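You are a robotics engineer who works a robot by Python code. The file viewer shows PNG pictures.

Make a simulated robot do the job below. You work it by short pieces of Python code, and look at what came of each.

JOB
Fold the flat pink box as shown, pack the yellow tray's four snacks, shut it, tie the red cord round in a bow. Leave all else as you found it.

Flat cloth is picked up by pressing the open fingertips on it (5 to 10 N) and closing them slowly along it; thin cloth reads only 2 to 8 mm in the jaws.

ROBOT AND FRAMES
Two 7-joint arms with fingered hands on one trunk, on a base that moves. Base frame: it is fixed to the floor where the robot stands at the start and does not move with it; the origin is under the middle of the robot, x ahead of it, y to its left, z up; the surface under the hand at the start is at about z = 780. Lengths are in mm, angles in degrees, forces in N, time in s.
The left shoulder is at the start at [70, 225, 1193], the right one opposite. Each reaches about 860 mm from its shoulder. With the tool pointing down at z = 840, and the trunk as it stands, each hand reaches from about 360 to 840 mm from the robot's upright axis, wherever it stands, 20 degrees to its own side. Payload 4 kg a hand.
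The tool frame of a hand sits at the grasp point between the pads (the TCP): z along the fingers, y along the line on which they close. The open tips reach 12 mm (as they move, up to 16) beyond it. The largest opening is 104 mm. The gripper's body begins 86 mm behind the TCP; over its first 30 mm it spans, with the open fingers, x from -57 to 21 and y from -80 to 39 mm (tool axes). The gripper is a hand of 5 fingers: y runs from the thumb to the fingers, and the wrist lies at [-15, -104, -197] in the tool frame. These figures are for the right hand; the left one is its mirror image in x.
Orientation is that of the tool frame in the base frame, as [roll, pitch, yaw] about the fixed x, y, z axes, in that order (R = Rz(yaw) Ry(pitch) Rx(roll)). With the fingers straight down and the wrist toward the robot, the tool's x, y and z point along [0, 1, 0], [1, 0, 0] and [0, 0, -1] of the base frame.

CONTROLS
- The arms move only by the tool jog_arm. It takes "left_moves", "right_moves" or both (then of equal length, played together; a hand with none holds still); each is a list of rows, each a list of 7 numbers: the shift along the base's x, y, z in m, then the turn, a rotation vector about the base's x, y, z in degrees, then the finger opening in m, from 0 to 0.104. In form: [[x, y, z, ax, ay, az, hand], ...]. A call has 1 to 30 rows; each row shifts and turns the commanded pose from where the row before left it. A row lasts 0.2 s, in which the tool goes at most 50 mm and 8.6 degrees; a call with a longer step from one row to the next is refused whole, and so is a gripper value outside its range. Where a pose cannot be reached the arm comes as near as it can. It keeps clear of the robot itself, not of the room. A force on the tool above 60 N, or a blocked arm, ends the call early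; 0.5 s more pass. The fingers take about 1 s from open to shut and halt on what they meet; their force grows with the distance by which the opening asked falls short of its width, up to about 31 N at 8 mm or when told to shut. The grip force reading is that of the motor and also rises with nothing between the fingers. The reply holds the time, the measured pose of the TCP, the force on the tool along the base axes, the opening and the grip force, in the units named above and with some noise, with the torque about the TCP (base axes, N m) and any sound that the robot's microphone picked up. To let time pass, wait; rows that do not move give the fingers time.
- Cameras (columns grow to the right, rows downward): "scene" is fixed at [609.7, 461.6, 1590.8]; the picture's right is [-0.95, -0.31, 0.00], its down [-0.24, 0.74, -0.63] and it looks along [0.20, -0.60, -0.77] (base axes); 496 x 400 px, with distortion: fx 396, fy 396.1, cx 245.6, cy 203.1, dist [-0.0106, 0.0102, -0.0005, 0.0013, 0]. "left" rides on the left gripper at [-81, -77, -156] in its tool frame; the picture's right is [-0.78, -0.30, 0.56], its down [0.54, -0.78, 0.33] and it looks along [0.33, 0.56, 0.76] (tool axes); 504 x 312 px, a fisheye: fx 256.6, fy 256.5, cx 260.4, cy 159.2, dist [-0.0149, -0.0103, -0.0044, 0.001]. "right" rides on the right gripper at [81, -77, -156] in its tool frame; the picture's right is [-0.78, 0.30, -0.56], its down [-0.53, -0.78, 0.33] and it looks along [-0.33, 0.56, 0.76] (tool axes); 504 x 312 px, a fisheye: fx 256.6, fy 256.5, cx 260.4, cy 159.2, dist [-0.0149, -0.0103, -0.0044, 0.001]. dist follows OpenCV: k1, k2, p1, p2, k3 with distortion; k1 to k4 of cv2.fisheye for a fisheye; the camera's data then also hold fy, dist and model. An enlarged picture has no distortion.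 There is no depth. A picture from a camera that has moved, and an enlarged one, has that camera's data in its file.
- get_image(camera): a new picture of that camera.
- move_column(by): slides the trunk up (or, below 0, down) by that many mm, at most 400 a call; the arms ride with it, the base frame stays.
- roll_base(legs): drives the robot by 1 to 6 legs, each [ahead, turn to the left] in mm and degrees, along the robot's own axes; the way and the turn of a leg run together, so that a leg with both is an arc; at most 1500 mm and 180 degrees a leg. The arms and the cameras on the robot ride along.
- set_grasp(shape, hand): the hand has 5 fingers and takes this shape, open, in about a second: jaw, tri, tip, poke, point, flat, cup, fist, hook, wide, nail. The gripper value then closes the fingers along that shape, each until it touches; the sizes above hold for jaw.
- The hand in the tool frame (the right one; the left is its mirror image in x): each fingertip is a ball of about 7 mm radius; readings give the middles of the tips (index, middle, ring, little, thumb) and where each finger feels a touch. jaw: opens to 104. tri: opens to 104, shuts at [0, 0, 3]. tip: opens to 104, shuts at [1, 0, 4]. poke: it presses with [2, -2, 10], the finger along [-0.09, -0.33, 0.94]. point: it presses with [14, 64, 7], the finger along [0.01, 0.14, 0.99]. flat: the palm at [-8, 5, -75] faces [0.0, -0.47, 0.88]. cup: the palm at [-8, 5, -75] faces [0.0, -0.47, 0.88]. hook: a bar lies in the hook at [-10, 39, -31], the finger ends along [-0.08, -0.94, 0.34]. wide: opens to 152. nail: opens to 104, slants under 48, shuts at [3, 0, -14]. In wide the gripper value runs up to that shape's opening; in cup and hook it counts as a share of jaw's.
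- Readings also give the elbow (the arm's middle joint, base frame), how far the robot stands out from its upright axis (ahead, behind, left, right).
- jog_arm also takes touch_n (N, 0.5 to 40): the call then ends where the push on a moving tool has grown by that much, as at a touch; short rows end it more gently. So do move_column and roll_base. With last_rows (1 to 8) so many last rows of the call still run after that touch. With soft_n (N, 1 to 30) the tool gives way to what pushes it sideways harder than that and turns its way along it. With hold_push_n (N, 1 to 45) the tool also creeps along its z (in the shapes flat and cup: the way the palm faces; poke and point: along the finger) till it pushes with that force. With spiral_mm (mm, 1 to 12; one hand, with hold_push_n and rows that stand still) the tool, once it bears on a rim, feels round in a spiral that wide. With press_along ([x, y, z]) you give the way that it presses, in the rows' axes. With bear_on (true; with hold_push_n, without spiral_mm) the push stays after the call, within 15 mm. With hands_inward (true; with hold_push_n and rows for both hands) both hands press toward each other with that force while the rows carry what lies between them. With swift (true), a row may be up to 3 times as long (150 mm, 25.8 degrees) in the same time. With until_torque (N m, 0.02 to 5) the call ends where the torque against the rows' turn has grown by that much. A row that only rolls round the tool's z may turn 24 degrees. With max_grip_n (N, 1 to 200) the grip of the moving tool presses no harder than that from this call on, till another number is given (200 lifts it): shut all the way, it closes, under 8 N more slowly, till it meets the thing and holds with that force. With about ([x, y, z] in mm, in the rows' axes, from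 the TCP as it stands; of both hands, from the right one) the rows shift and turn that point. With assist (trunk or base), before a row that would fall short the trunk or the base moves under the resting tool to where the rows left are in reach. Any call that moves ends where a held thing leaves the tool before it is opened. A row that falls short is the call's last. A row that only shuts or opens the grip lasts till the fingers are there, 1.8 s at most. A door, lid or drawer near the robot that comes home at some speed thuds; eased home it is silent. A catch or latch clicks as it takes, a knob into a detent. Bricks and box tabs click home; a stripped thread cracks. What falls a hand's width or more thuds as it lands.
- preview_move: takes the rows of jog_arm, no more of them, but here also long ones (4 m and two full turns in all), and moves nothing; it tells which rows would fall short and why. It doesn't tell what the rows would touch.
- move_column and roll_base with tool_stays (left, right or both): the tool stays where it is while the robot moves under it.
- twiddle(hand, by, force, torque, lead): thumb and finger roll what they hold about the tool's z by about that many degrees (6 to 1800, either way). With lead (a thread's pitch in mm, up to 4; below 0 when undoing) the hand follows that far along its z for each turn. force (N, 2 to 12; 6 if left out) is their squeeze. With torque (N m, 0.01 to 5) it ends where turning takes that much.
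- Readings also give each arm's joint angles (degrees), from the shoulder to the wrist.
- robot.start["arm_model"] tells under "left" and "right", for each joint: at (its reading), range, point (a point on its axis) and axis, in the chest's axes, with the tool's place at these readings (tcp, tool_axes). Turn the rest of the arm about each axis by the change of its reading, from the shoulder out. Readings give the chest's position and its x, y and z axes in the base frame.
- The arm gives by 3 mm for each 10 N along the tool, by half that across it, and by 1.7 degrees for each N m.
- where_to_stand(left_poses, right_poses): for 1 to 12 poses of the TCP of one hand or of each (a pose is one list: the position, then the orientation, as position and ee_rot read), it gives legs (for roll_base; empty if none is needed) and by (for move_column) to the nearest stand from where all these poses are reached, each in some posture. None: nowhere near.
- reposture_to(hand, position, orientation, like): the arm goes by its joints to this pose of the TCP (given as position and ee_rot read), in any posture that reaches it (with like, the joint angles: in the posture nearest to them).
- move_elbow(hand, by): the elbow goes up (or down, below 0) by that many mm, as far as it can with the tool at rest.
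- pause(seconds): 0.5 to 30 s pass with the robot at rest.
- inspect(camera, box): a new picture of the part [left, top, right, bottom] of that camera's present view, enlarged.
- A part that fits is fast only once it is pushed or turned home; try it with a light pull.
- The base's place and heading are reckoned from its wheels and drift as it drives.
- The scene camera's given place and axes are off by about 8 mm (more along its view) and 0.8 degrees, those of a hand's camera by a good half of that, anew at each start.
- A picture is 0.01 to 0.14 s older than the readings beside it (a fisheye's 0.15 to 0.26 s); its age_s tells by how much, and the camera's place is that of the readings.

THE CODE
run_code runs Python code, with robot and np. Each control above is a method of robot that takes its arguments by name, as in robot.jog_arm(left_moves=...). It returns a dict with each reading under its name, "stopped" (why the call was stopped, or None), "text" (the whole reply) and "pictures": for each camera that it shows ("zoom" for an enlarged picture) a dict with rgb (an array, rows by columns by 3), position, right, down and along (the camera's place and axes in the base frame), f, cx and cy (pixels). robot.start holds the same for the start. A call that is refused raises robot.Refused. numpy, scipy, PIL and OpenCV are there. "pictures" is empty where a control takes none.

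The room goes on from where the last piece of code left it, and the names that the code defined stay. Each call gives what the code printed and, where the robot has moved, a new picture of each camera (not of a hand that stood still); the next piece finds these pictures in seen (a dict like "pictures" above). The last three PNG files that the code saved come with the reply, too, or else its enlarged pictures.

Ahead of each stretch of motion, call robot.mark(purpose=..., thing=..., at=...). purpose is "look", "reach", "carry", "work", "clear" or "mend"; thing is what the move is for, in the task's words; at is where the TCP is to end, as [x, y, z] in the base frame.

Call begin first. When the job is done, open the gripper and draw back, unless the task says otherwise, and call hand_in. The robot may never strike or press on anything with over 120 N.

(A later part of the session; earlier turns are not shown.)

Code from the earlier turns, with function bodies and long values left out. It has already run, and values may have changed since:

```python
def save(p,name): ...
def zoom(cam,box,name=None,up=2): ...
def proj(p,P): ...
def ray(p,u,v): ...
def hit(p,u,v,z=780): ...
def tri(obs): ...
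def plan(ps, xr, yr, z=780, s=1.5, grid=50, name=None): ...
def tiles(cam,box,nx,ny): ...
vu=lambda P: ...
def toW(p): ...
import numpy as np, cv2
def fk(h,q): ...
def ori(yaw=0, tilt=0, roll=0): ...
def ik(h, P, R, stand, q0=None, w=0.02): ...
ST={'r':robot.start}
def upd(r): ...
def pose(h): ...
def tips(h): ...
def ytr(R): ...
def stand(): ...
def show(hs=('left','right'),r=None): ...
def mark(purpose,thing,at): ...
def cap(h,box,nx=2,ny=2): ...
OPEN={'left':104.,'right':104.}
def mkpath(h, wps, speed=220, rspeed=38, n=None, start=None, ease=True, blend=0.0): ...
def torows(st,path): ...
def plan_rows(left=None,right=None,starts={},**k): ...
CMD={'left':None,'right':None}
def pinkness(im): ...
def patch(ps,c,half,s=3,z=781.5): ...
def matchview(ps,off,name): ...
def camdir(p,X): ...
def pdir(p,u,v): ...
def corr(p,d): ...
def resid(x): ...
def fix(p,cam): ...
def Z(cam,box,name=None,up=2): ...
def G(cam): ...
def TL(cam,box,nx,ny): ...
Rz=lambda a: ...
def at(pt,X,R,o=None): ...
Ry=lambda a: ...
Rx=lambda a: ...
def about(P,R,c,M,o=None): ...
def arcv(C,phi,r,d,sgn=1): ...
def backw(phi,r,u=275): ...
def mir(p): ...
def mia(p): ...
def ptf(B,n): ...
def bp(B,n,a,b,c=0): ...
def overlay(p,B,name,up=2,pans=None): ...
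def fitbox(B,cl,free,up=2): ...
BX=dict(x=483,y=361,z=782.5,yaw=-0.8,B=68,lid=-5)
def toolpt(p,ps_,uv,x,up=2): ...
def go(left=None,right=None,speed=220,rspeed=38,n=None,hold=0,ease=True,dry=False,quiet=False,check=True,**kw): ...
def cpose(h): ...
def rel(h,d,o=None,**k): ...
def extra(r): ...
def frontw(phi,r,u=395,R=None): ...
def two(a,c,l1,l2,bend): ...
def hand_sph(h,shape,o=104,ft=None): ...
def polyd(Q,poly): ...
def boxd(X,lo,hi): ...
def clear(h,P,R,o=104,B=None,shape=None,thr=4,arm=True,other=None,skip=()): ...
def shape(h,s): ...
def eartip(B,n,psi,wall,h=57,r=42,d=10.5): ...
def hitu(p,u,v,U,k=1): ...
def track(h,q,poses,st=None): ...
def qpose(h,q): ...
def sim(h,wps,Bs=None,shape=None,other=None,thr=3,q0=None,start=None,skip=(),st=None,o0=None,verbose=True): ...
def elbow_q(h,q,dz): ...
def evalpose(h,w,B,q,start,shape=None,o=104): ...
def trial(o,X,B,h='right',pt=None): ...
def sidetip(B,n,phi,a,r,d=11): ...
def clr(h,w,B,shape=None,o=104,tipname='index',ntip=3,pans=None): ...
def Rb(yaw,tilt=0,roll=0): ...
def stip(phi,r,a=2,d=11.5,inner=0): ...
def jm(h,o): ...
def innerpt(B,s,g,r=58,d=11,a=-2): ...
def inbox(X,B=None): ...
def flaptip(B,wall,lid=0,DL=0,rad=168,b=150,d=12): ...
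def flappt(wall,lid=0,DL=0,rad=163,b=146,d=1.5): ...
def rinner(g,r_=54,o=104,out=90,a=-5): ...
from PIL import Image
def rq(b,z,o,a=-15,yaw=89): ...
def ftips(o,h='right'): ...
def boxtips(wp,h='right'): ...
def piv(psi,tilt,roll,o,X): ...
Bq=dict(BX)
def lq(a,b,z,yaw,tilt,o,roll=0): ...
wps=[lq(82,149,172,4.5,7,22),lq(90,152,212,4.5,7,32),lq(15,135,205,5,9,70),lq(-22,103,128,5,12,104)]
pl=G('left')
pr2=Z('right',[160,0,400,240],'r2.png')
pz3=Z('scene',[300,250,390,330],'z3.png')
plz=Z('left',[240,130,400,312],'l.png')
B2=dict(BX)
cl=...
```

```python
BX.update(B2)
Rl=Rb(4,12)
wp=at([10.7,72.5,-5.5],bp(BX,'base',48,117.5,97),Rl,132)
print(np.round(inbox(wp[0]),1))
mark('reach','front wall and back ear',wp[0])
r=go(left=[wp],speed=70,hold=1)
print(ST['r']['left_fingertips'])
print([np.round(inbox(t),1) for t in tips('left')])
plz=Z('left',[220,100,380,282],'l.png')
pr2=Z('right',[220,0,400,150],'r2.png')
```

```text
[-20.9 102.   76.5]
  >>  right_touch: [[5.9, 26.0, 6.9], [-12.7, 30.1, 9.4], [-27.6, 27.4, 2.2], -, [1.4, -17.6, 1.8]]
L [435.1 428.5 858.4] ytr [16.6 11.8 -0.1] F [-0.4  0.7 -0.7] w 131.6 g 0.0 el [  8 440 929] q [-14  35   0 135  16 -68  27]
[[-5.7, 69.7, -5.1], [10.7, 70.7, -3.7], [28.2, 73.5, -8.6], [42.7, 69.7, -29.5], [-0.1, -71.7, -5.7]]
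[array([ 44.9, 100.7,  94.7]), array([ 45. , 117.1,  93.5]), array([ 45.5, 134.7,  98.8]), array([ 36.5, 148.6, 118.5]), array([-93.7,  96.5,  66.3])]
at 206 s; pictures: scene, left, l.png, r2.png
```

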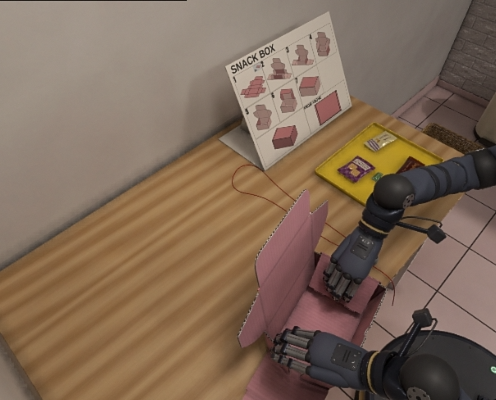

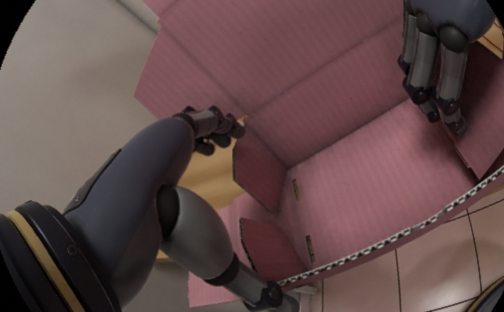

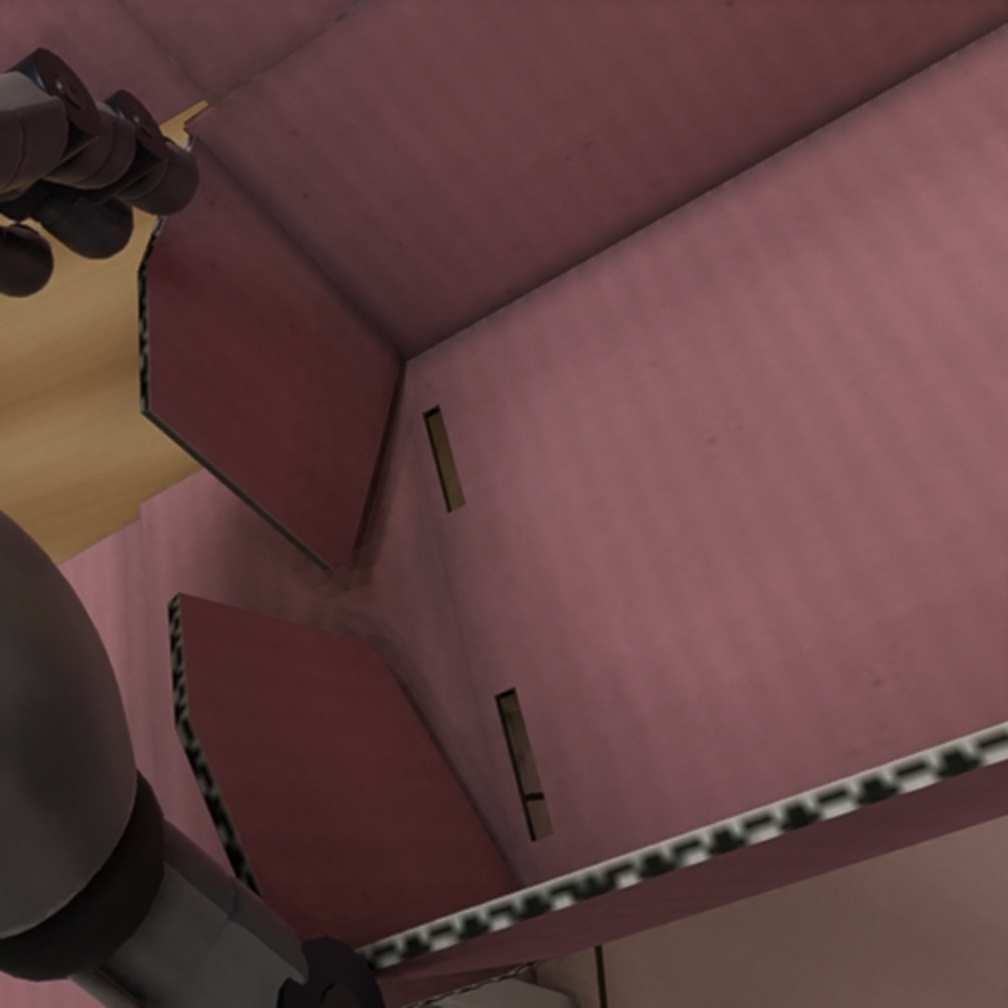

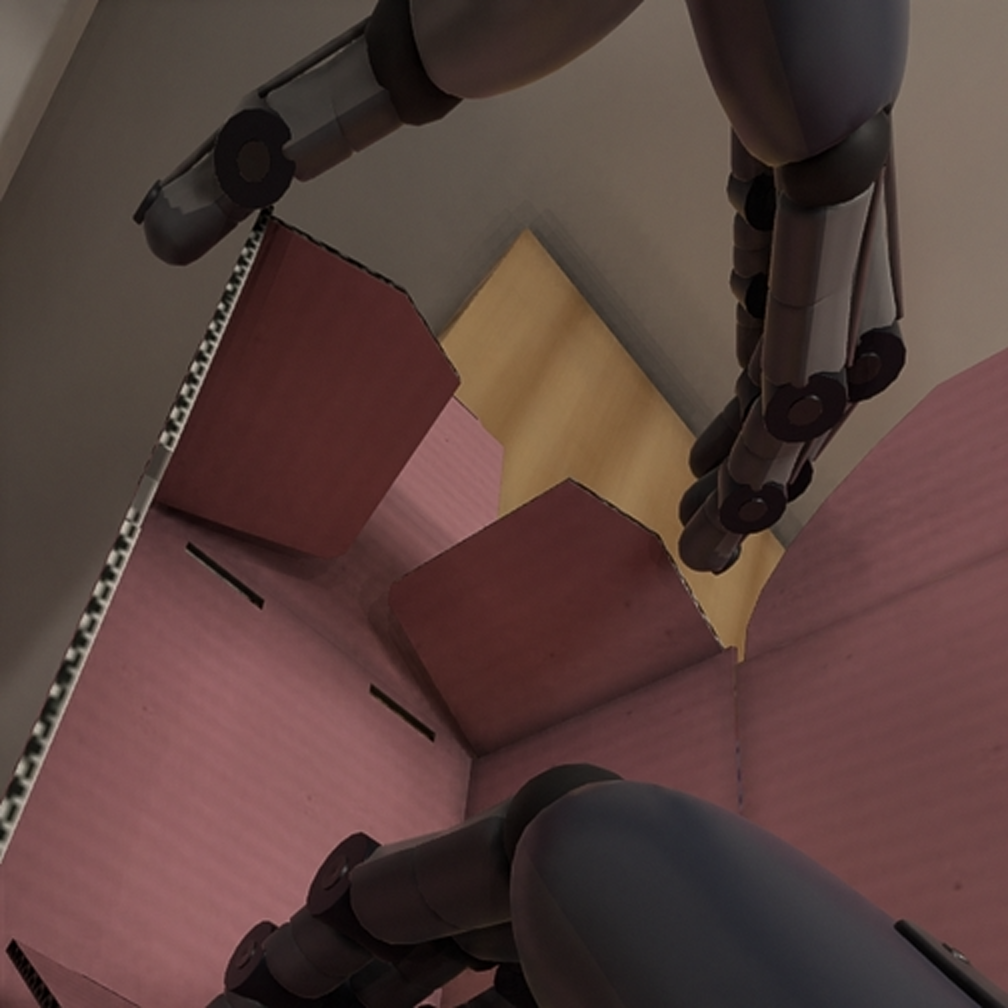

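```python
PL,RL=CMD['left']; PR,RR=pose('right'); RR=CMD['right'][1]
ea=bp(BX,'base',1,0,0)-bp(BX,'base',0,0,0); eb=bp(BX,'base',0,1,0)-bp(BX,'base',0,0,0); ez=np.array([0,0,1.])
mark('work','front and back walls upright',PL+[0,0,1])
OPEN['right']=44
go(left=[(PL+1.5*ea+0.5*eb-5*ez,RL,131)],right=[(PR+2*eb+0.5*ez,RR,48)],speed=12,hold=1)
P1=CMD['left'][0]
r=go(left=[(P1-2*ea+3*ez,RL,116),(P1-1.5*ea+5*ez,RL,104),(P1+6*ez,RL,96)],speed=4,hold=2)
print([np.round(inbox(t),1) for t in tips('left')])
pr2=Z('right',[160,0,400,240],'r2.png')
pz3=Z('scene',[300,250,390,330],'z3.png')
```

```text
>>  left_touch: [-, -, -, -, [0.5, -60.7, -19.0]] | right_touch: [[5.7, 28.1, 9.5], -, -, -, -]
L [439.2 427.1 857.6] ytr [16.5 12.1  0. ] F [-0.4  0.5 -0.1] w 130.6 g 0.0 el [ 10 438 929] q [-14  35   0 134  15 -68  27]
R [483.3 239.8 828.2] ytr [97.2 -0.6  0.2] F [ 0.4 -0.1  1.2] w 48.4 g 0.0 el [ 433 -148  938] q [  37   10  -56   98 -130   75  160]
  >>  right_touch: [-, [-11.8, 26.6, 7.8], -, -, [0.7, -22.0, 2.3]] | Lmean [-0.41  0.28  0.28] | Rmean [0.54 0.45 0.52]
L [438.2 430.9 858.7] ytr [16.5 12.1  0. ] F [-0.7  0.2 -1.5] w 93.7 g 0.0 el [  9 442 926] q [-14  35   0 134  16 -67  26]
[array([ 35.7, 101.3,  84.8]), array([ 34.6, 118.2,  82.3]), array([ 32.9, 134. ,  88.1]), array([ 27.8, 149.8, 105. ]), array([-72.6,  99.4,  60.9])]
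at 217 s; pictures: scene, left, r2.png, z3.png
```

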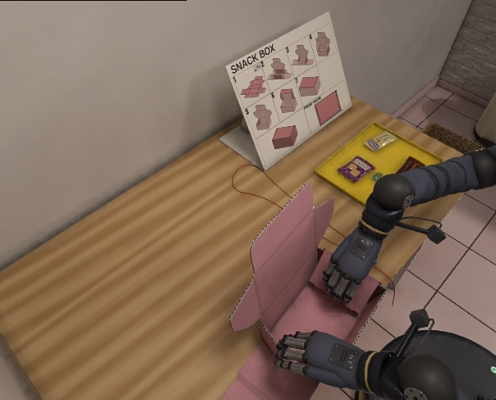

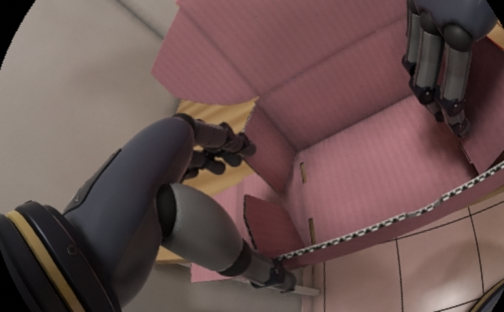

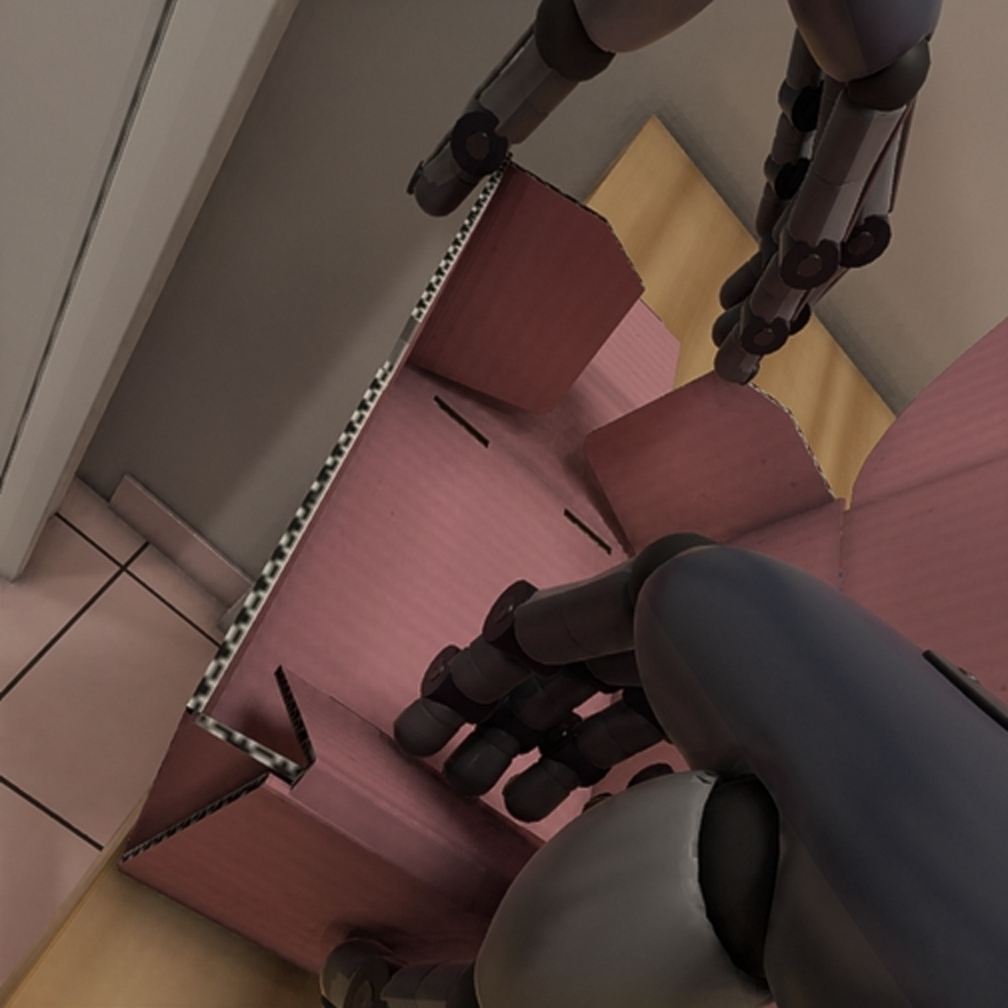

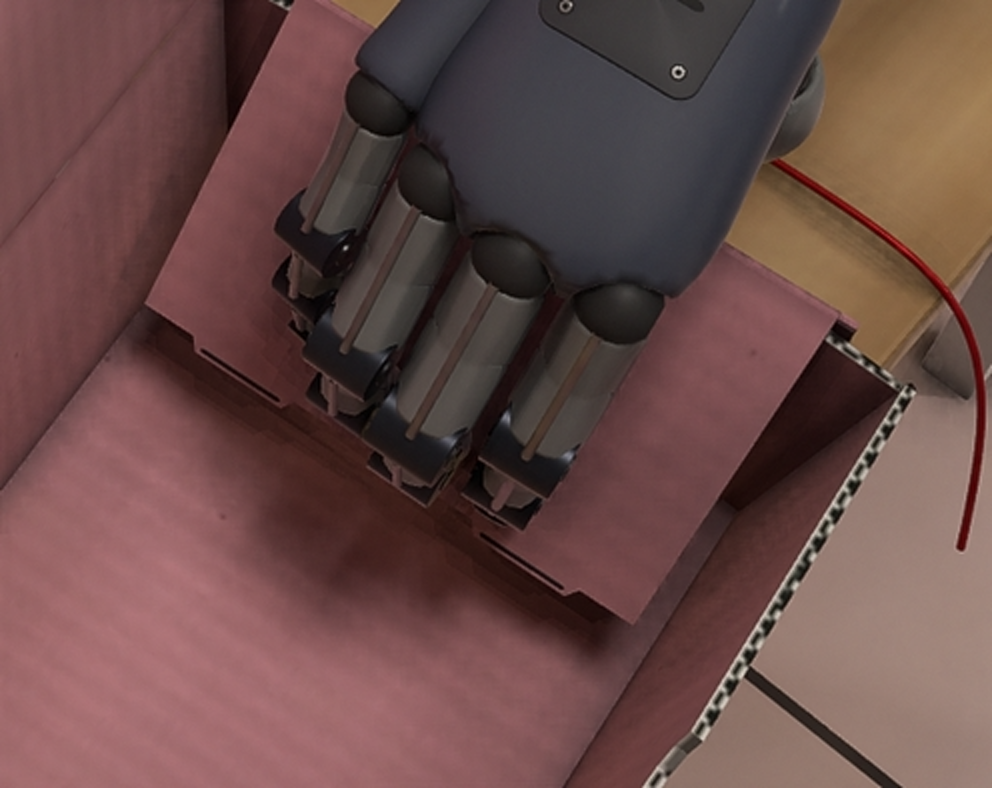

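```python
plz=Z('left',[220,90,400,290],'l.png')
B2=dict(BX); B2['yaw']=6
cl=[(pr2,(510,160),'F',(-150.5,105.3)),(pr2,(461,421),'base',(-35.3,102)),(pr2,(588,531),'base',(35.3,102)),(pr2,(845,503),'B',(150.5,105.3)),
    (pr2,(200,710),'F',(-150.5,-105.3)),(pr2,(268,773),'SR',(-68.5,-192)),(pz3,(903,390),'F',(-150.5,-105.3)),(pz3,(148,300),'IR',(62,-279.5)),(pz3,(635,622),'IR',(-62,-279.5)),
    (pr2,(715,373),'BL',(131,167.5)),(pr2,(643,288),'FL',(-131,167.5))]
fitbox(B2,cl,['x','y','yaw','F','SR','IR','B','BL','FL'])
overlay(plz,B2,'l.png'); overlay(pr2,B2,'r2.png')
for ab in [(148.5,105.3),(145,143),(131,167.5)]: print(np.round(inbox(bp(B2,'BL',*ab),B2),1))
print([np.round(inbox(t,B2),1) for t in tips('left')]); print([np.round(inbox(t,B2),1) for t in tips('right')])
print(CMD['left'][0],pose('left')[0],ST['r']['left_fingertips'])
```

```text
{'x': 490.7, 'y': 329.6, 'yaw': 6.9, 'F': 80.1, 'SR': 89.6, 'IR': 143.8, 'B': 79.7, 'BL': 78.6, 'FL': 72.7} res [3.6 0.2 0.7 1.9 0.9 1.  2.6 1.5 0.5 0.9 0.4]
[ 82.  105.3  79.7]
[ 45.  112.7  82.9]
[ 18.8 117.6  73.4]
[array([ 14.6, 110.3,  84.8]), array([ 11.8, 127. ,  82.3]), array([  8.5, 142.6,  88.1]), array([  1.8, 157.8, 105. ]), array([-93. ,  97.6,  60.9])]
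[array([-23.9, -56.6,  39.9]), array([ -7.2, -57.2,  41.2]), array([  9.5, -55.6,  44.5]), array([ 24.5, -58.1,  56.1]), array([ -19.1, -117.6,   42.6])]
[438.01852915 430.02298186 860.54659061] [438.24712233 430.92730219 858.7       ] [[-5.7, 55.1, 2.5], [11.2, 54.6, 5.0], [27.1, 55.2, -0.8], [43.2, 54.8, -18.2], [-0.2, -55.7, 3.2]]
at 217 s; pictures: l.png, r2.png
```

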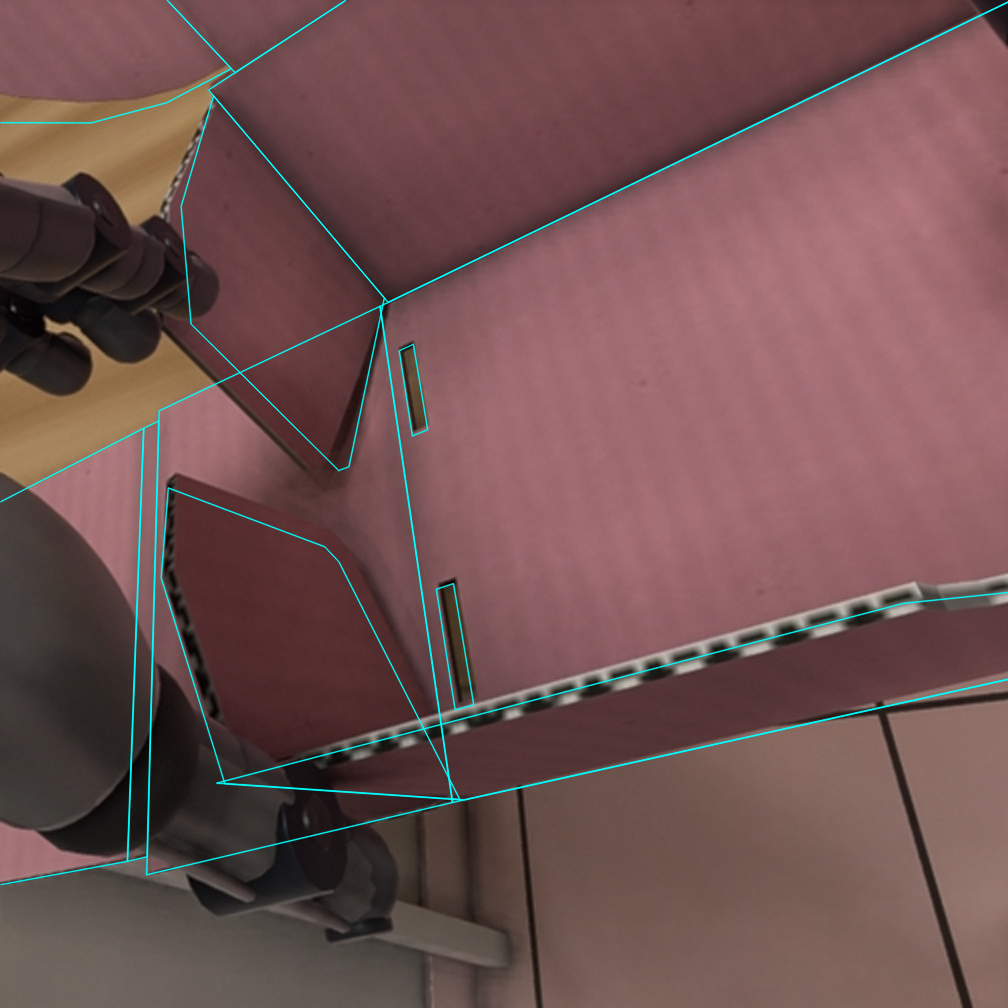

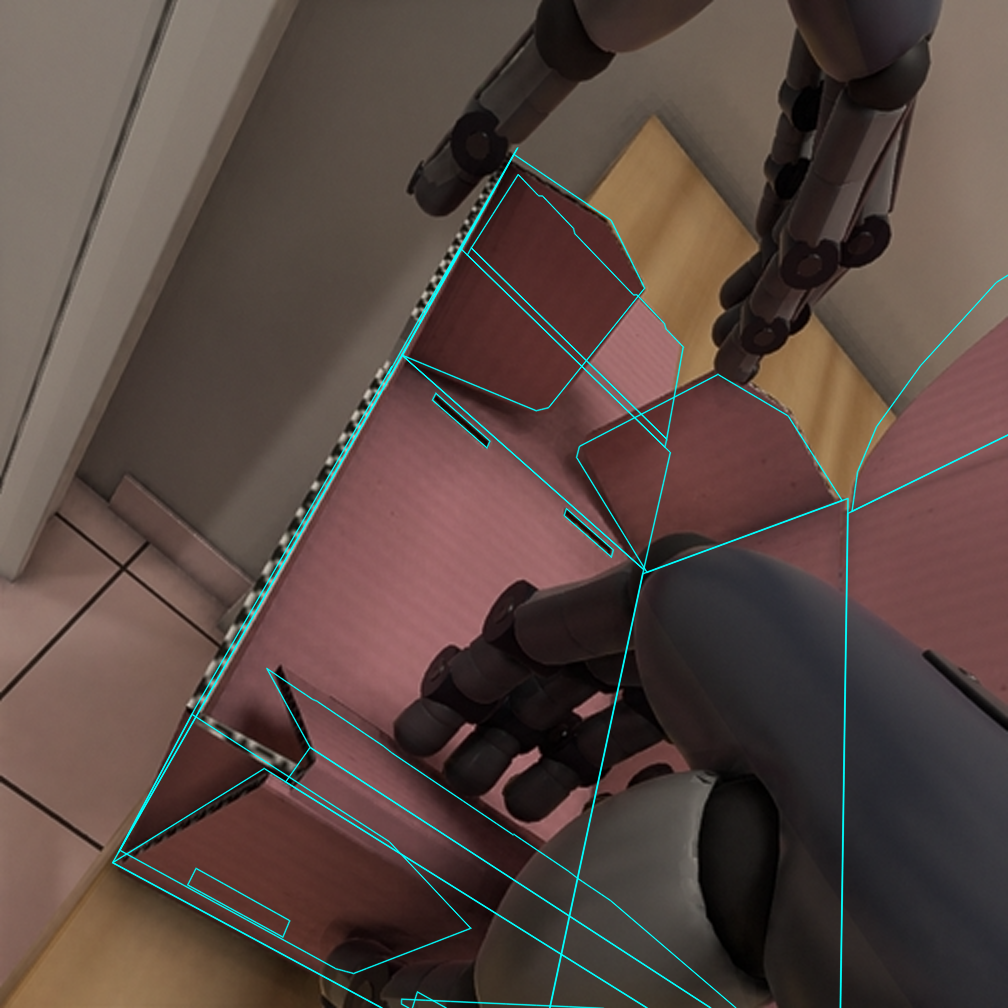

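```python
BX.update(B2); BX['BL']=70.5
def axes():
    global ea,eb,ez
    ea=bp(BX,'base',1,0,0)-bp(BX,'base',0,0,0); eb=bp(BX,'base',0,1,0)-bp(BX,'base',0,0,0); ez=np.array([0,0,1.])
axes()
RL=CMD['left'][1]
w1=at([10.7,65.5,0],bp(BX,'base',30,122,95),RL,120)
w2=at([10.7,73.7,-6.3],bp(BX,'base',48,117.5,94),RL,138)
mark('mend','back ear top edge',w2[0])
go(left=[w1,w2],speed=45)
print([np.round(inbox(t),1) for t in tips('left')])
r=go(left=[(w2[0]-9*ez,RL,138)],speed=10,touch_n=2.0,ease=False)
print([np.round(inbox(t),1) for t in tips('left')])
pr2=Z('right',[220,0,400,150],'r2.png')
```

```text
>>  left_touch: [-, -, -, -, [1.8, -60.5, -19.5]] | right_touch: [-, [-12.3, 27.0, 8.8], -, -, [1.3, -22.4, 2.9]]
L [459.6 423.6 856.1] ytr [16.5 12.   0. ] F [-0.8  0.2  1.4] w 141.0 g 0.2 el [ 30 440 918] q [ -9  33  -4 132  14 -70  27]
[array([ 52.2, 102.8,  96.2]), array([ 50.2, 119.9,  95.9]), array([ 46.5, 136.6,  99.7]), array([ 34.6, 150. , 116. ]), array([-97.9,  84.6,  67.1])]
  >> stopped in row 5 (left hand): the force on the tool changed by as much as was asked; the commanded pose now li left_touch: [-, [11.3, 74.2, -1.4], -, -, [0.8, -48.7, -27.0]] | right_touch: [-, [-10.3, 26.8, 8.8], -, -, [0.9, -21.7, 2.7]]
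L [458.3 420.4 848.2] ytr [16.5 12.1  0. ] F [-0.7  0.5  2.6] w 141.0 g 4.2 el [ 27 437 916] q [-10  33  -4 131  12 -68  26]
[array([48.6, 99.6, 87.5]), array([ 48.5, 116.9,  88.2]), array([ 40.1, 130.9,  86.1]), array([ 28.2, 145.2, 102.1]), array([-96.2,  81.9,  58.3])]
at 221 s; pictures: scene, left, r2.png
```

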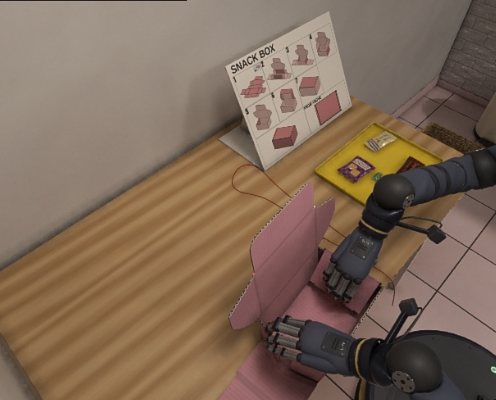

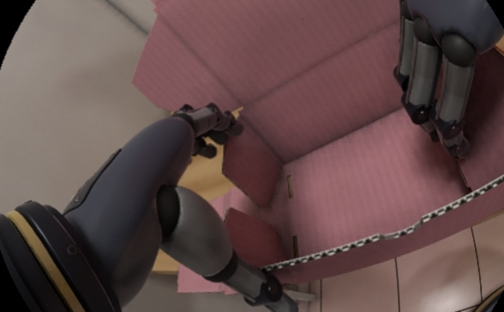

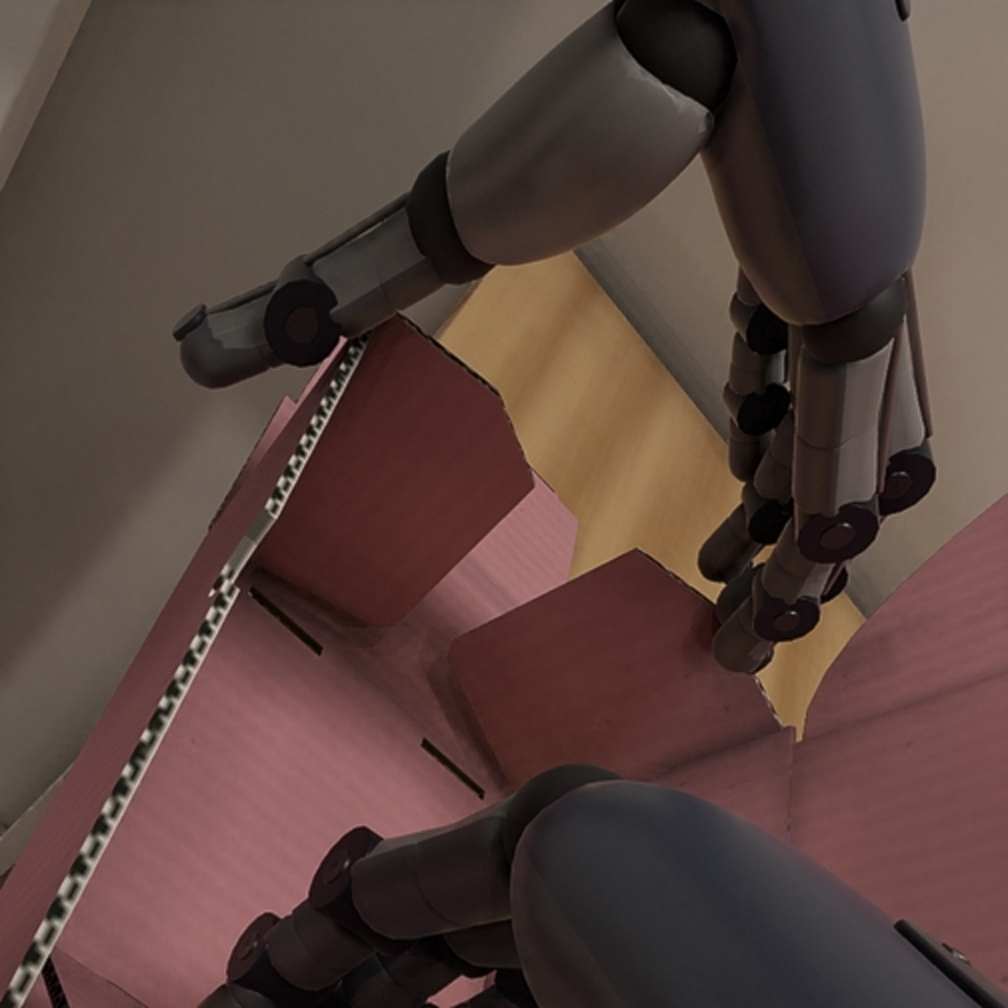

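```python
plz=Z('left',[220,90,400,290],'l.png')
pr2=Z('right',[160,0,400,240],'r2.png')
pz3=Z('scene',[300,240,390,330],'z3.png')
for X in [[11.3,74.2,-1.4],[0.8,-48.7,-27]]:
    P,R=pose('left'); print(np.round(inbox(P+R@np.array(X)),1))
```

```text
[ 48.  117.2  82.1]
[-74.   85.8  81.4]
at 221 s; pictures: l.png, r2.png, z3.png
```

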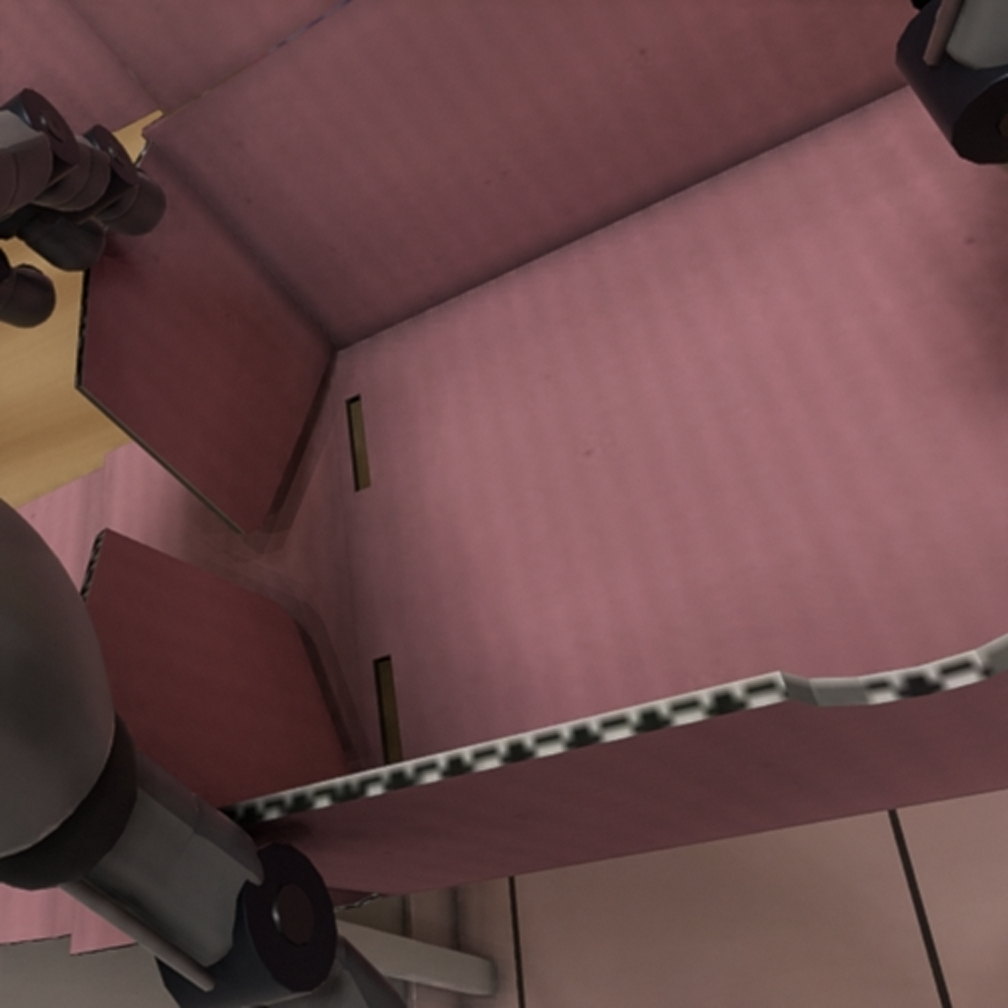

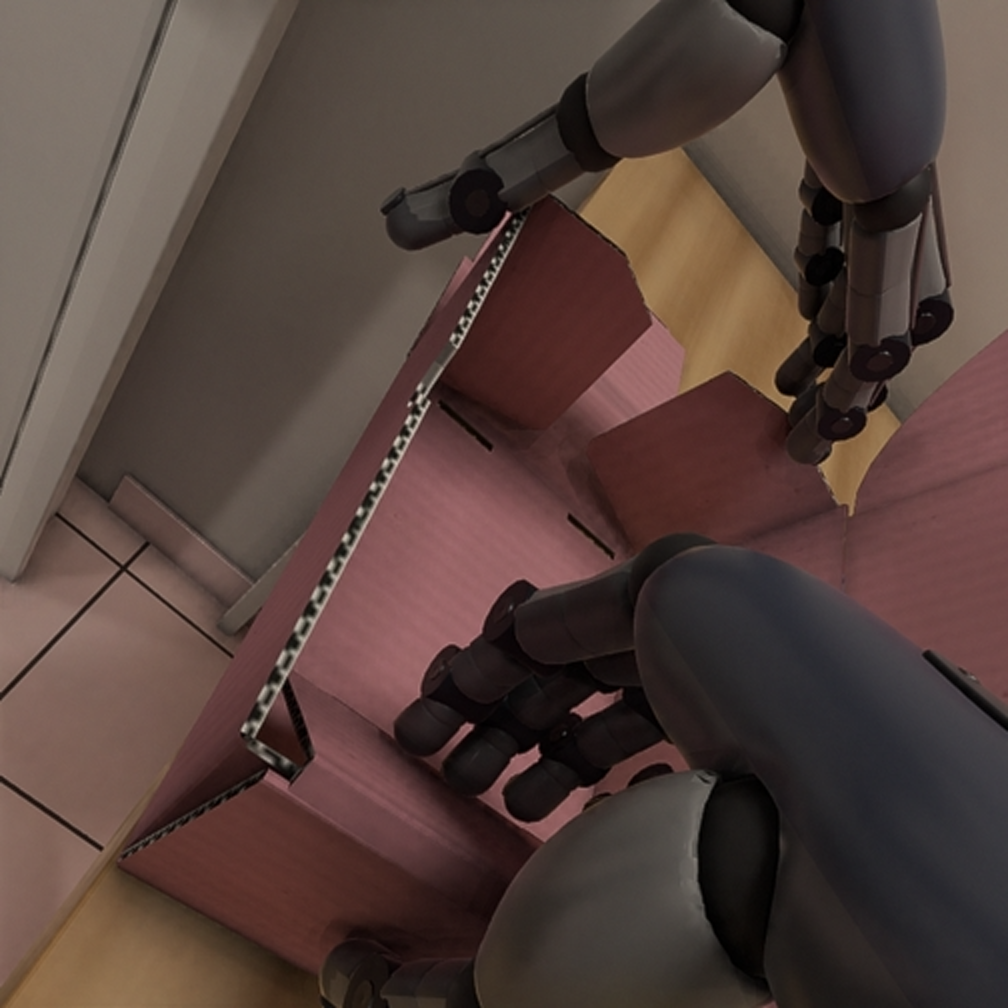

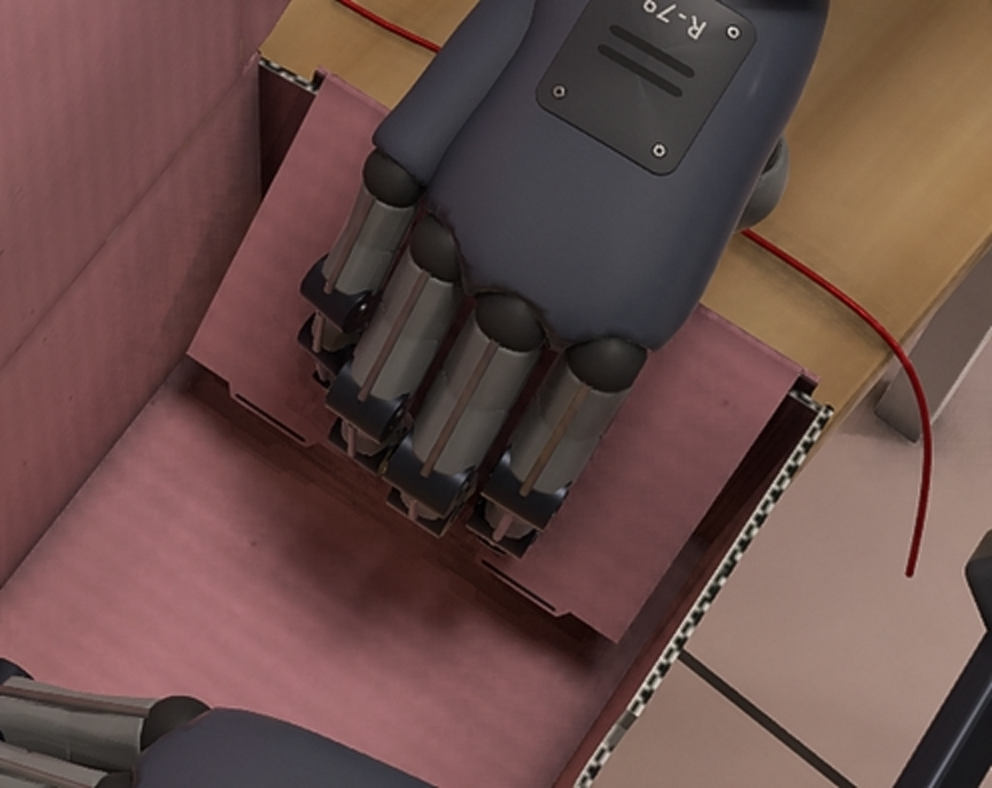

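```python
PL=pose('left')[0]; OPEN['left']=138
mark('work','front and back walls upright',PL-5*ea+4*ez)
r=go(left=[(PL-4*ea+1.5*ez,RL,128),(PL-6*ea+3.5*ez,RL,116)],speed=12,hold=2)
print([np.round(inbox(t),1) for t in tips('left')])
pr2=Z('right',[160,0,400,240],'r2.png')
pz3=Z('scene',[300,240,390,330],'z3.png')
```

```text
>> stopped in row 5 (left hand): the held thing left the tool; the commanded pose is now the measured one left_touch: [-, [12.1, 74.8, 5.8], -, -, [-0.3, -52.4, -21.0]] | right_touch: [-, [-11.8, 27.3, 8.4], -, -, [1.1, -22.3, 3.5]]
L [456.2 421.1 854.2] ytr [16.5 12.4  0. ] F [-0.2  0.9  2.9] w 124.4 g 4.7 el [ 23 435 920] q [-11  33  -4 132  13 -68  27]
[array([41.2, 99.7, 86. ]), array([ 43. , 116.9,  88.7]), array([ 34.2, 132.1,  87.5]), array([ 25.6, 146.5, 107.3]), array([-89.1,  82.8,  59.4])]
at 222 s; pictures: scene, left, r2.png, z3.png
```

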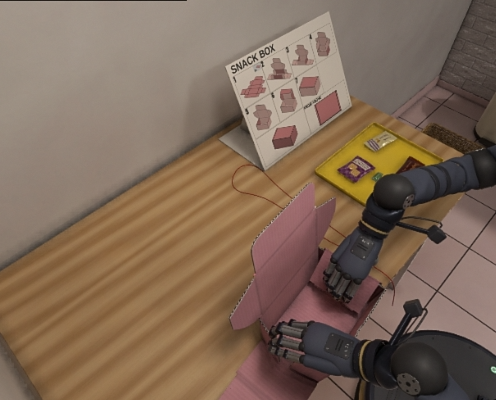

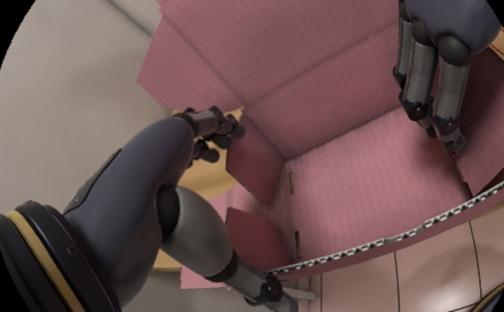

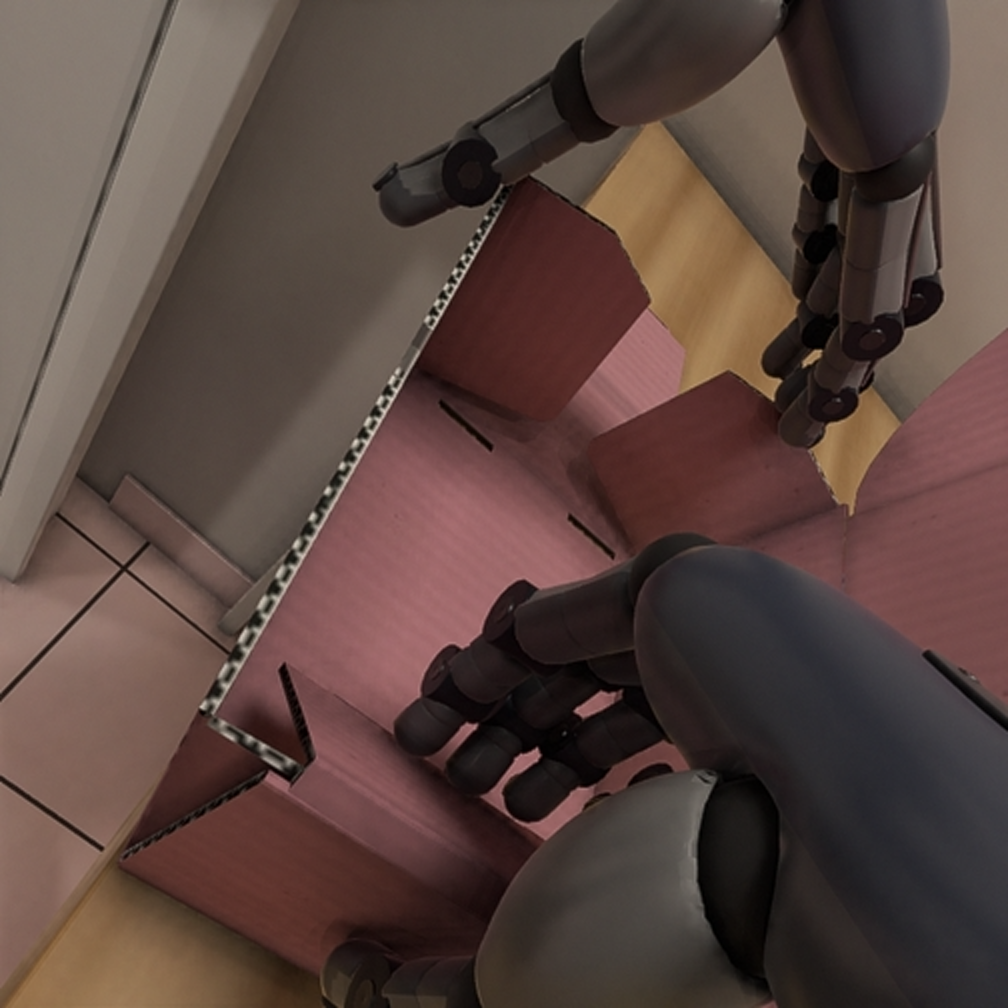

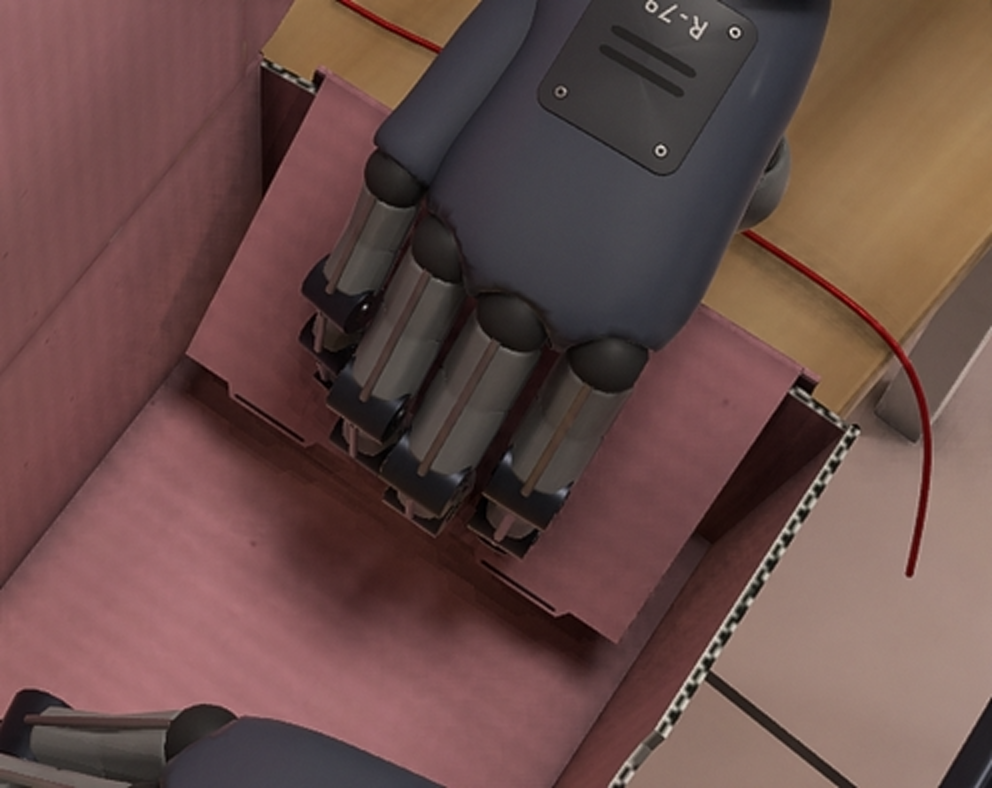

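```python
PR=CMD['right'][0] if CMD['right'] else pose('right')[0]; RR=pose('right')[1]
RL=ori(16.5,14)
OPEN['left']=124
w1=at([10.7,74,-6.5],bp(BX,'base',48,116,94),RL,140)
w2=at([10.7,81,-12.5],bp(BX,'base',55,114.8,93),RL,150)
mark('mend','back ear top edge',w2[0])
go(left=[w1,w2],right=[(PR+6.5*eb+4*ez,RR,61)],speed=25,hold=1,max_grip_n=12)
print([np.round(inbox(t),1) for t in tips('left')])
pr2=Z('right',[160,0,400,240],'r2.png')
plz=Z('left',[180,90,340,250],'l.png')
```

```text
>>  left_touch: [-, -, -, -, [1.8, -49.1, -34.6]] | right_touch: [[5.7, 34.2, 8.8], -, -, -, [0.2, -31.2, 2.2]]
L [460.1 417.  842. ] ytr [16.5 13.3 -0.1] F [-0.3  0.3  0.2] w 151.0 g 0.0 el [ 19 429 911] q [-11  32  -5 130  11 -65  27]
R [481.8 248.9 831.5] ytr [97.2 -0.7  0.2] F [ 0.7 -0.   0.3] w 60.8 g 0.1 el [ 434 -139  942] q [  38    9  -56   97 -130   75  161]
[array([57.3, 96.7, 91.3]), array([ 53.7, 114.1,  90.8]), array([ 51.5, 131.1,  93. ]), array([ 36.1, 145.9, 109.8]), array([-106. ,   75.9,   54.7])]
at 223 s; pictures: scene, right, left, r2.png, l.png
```

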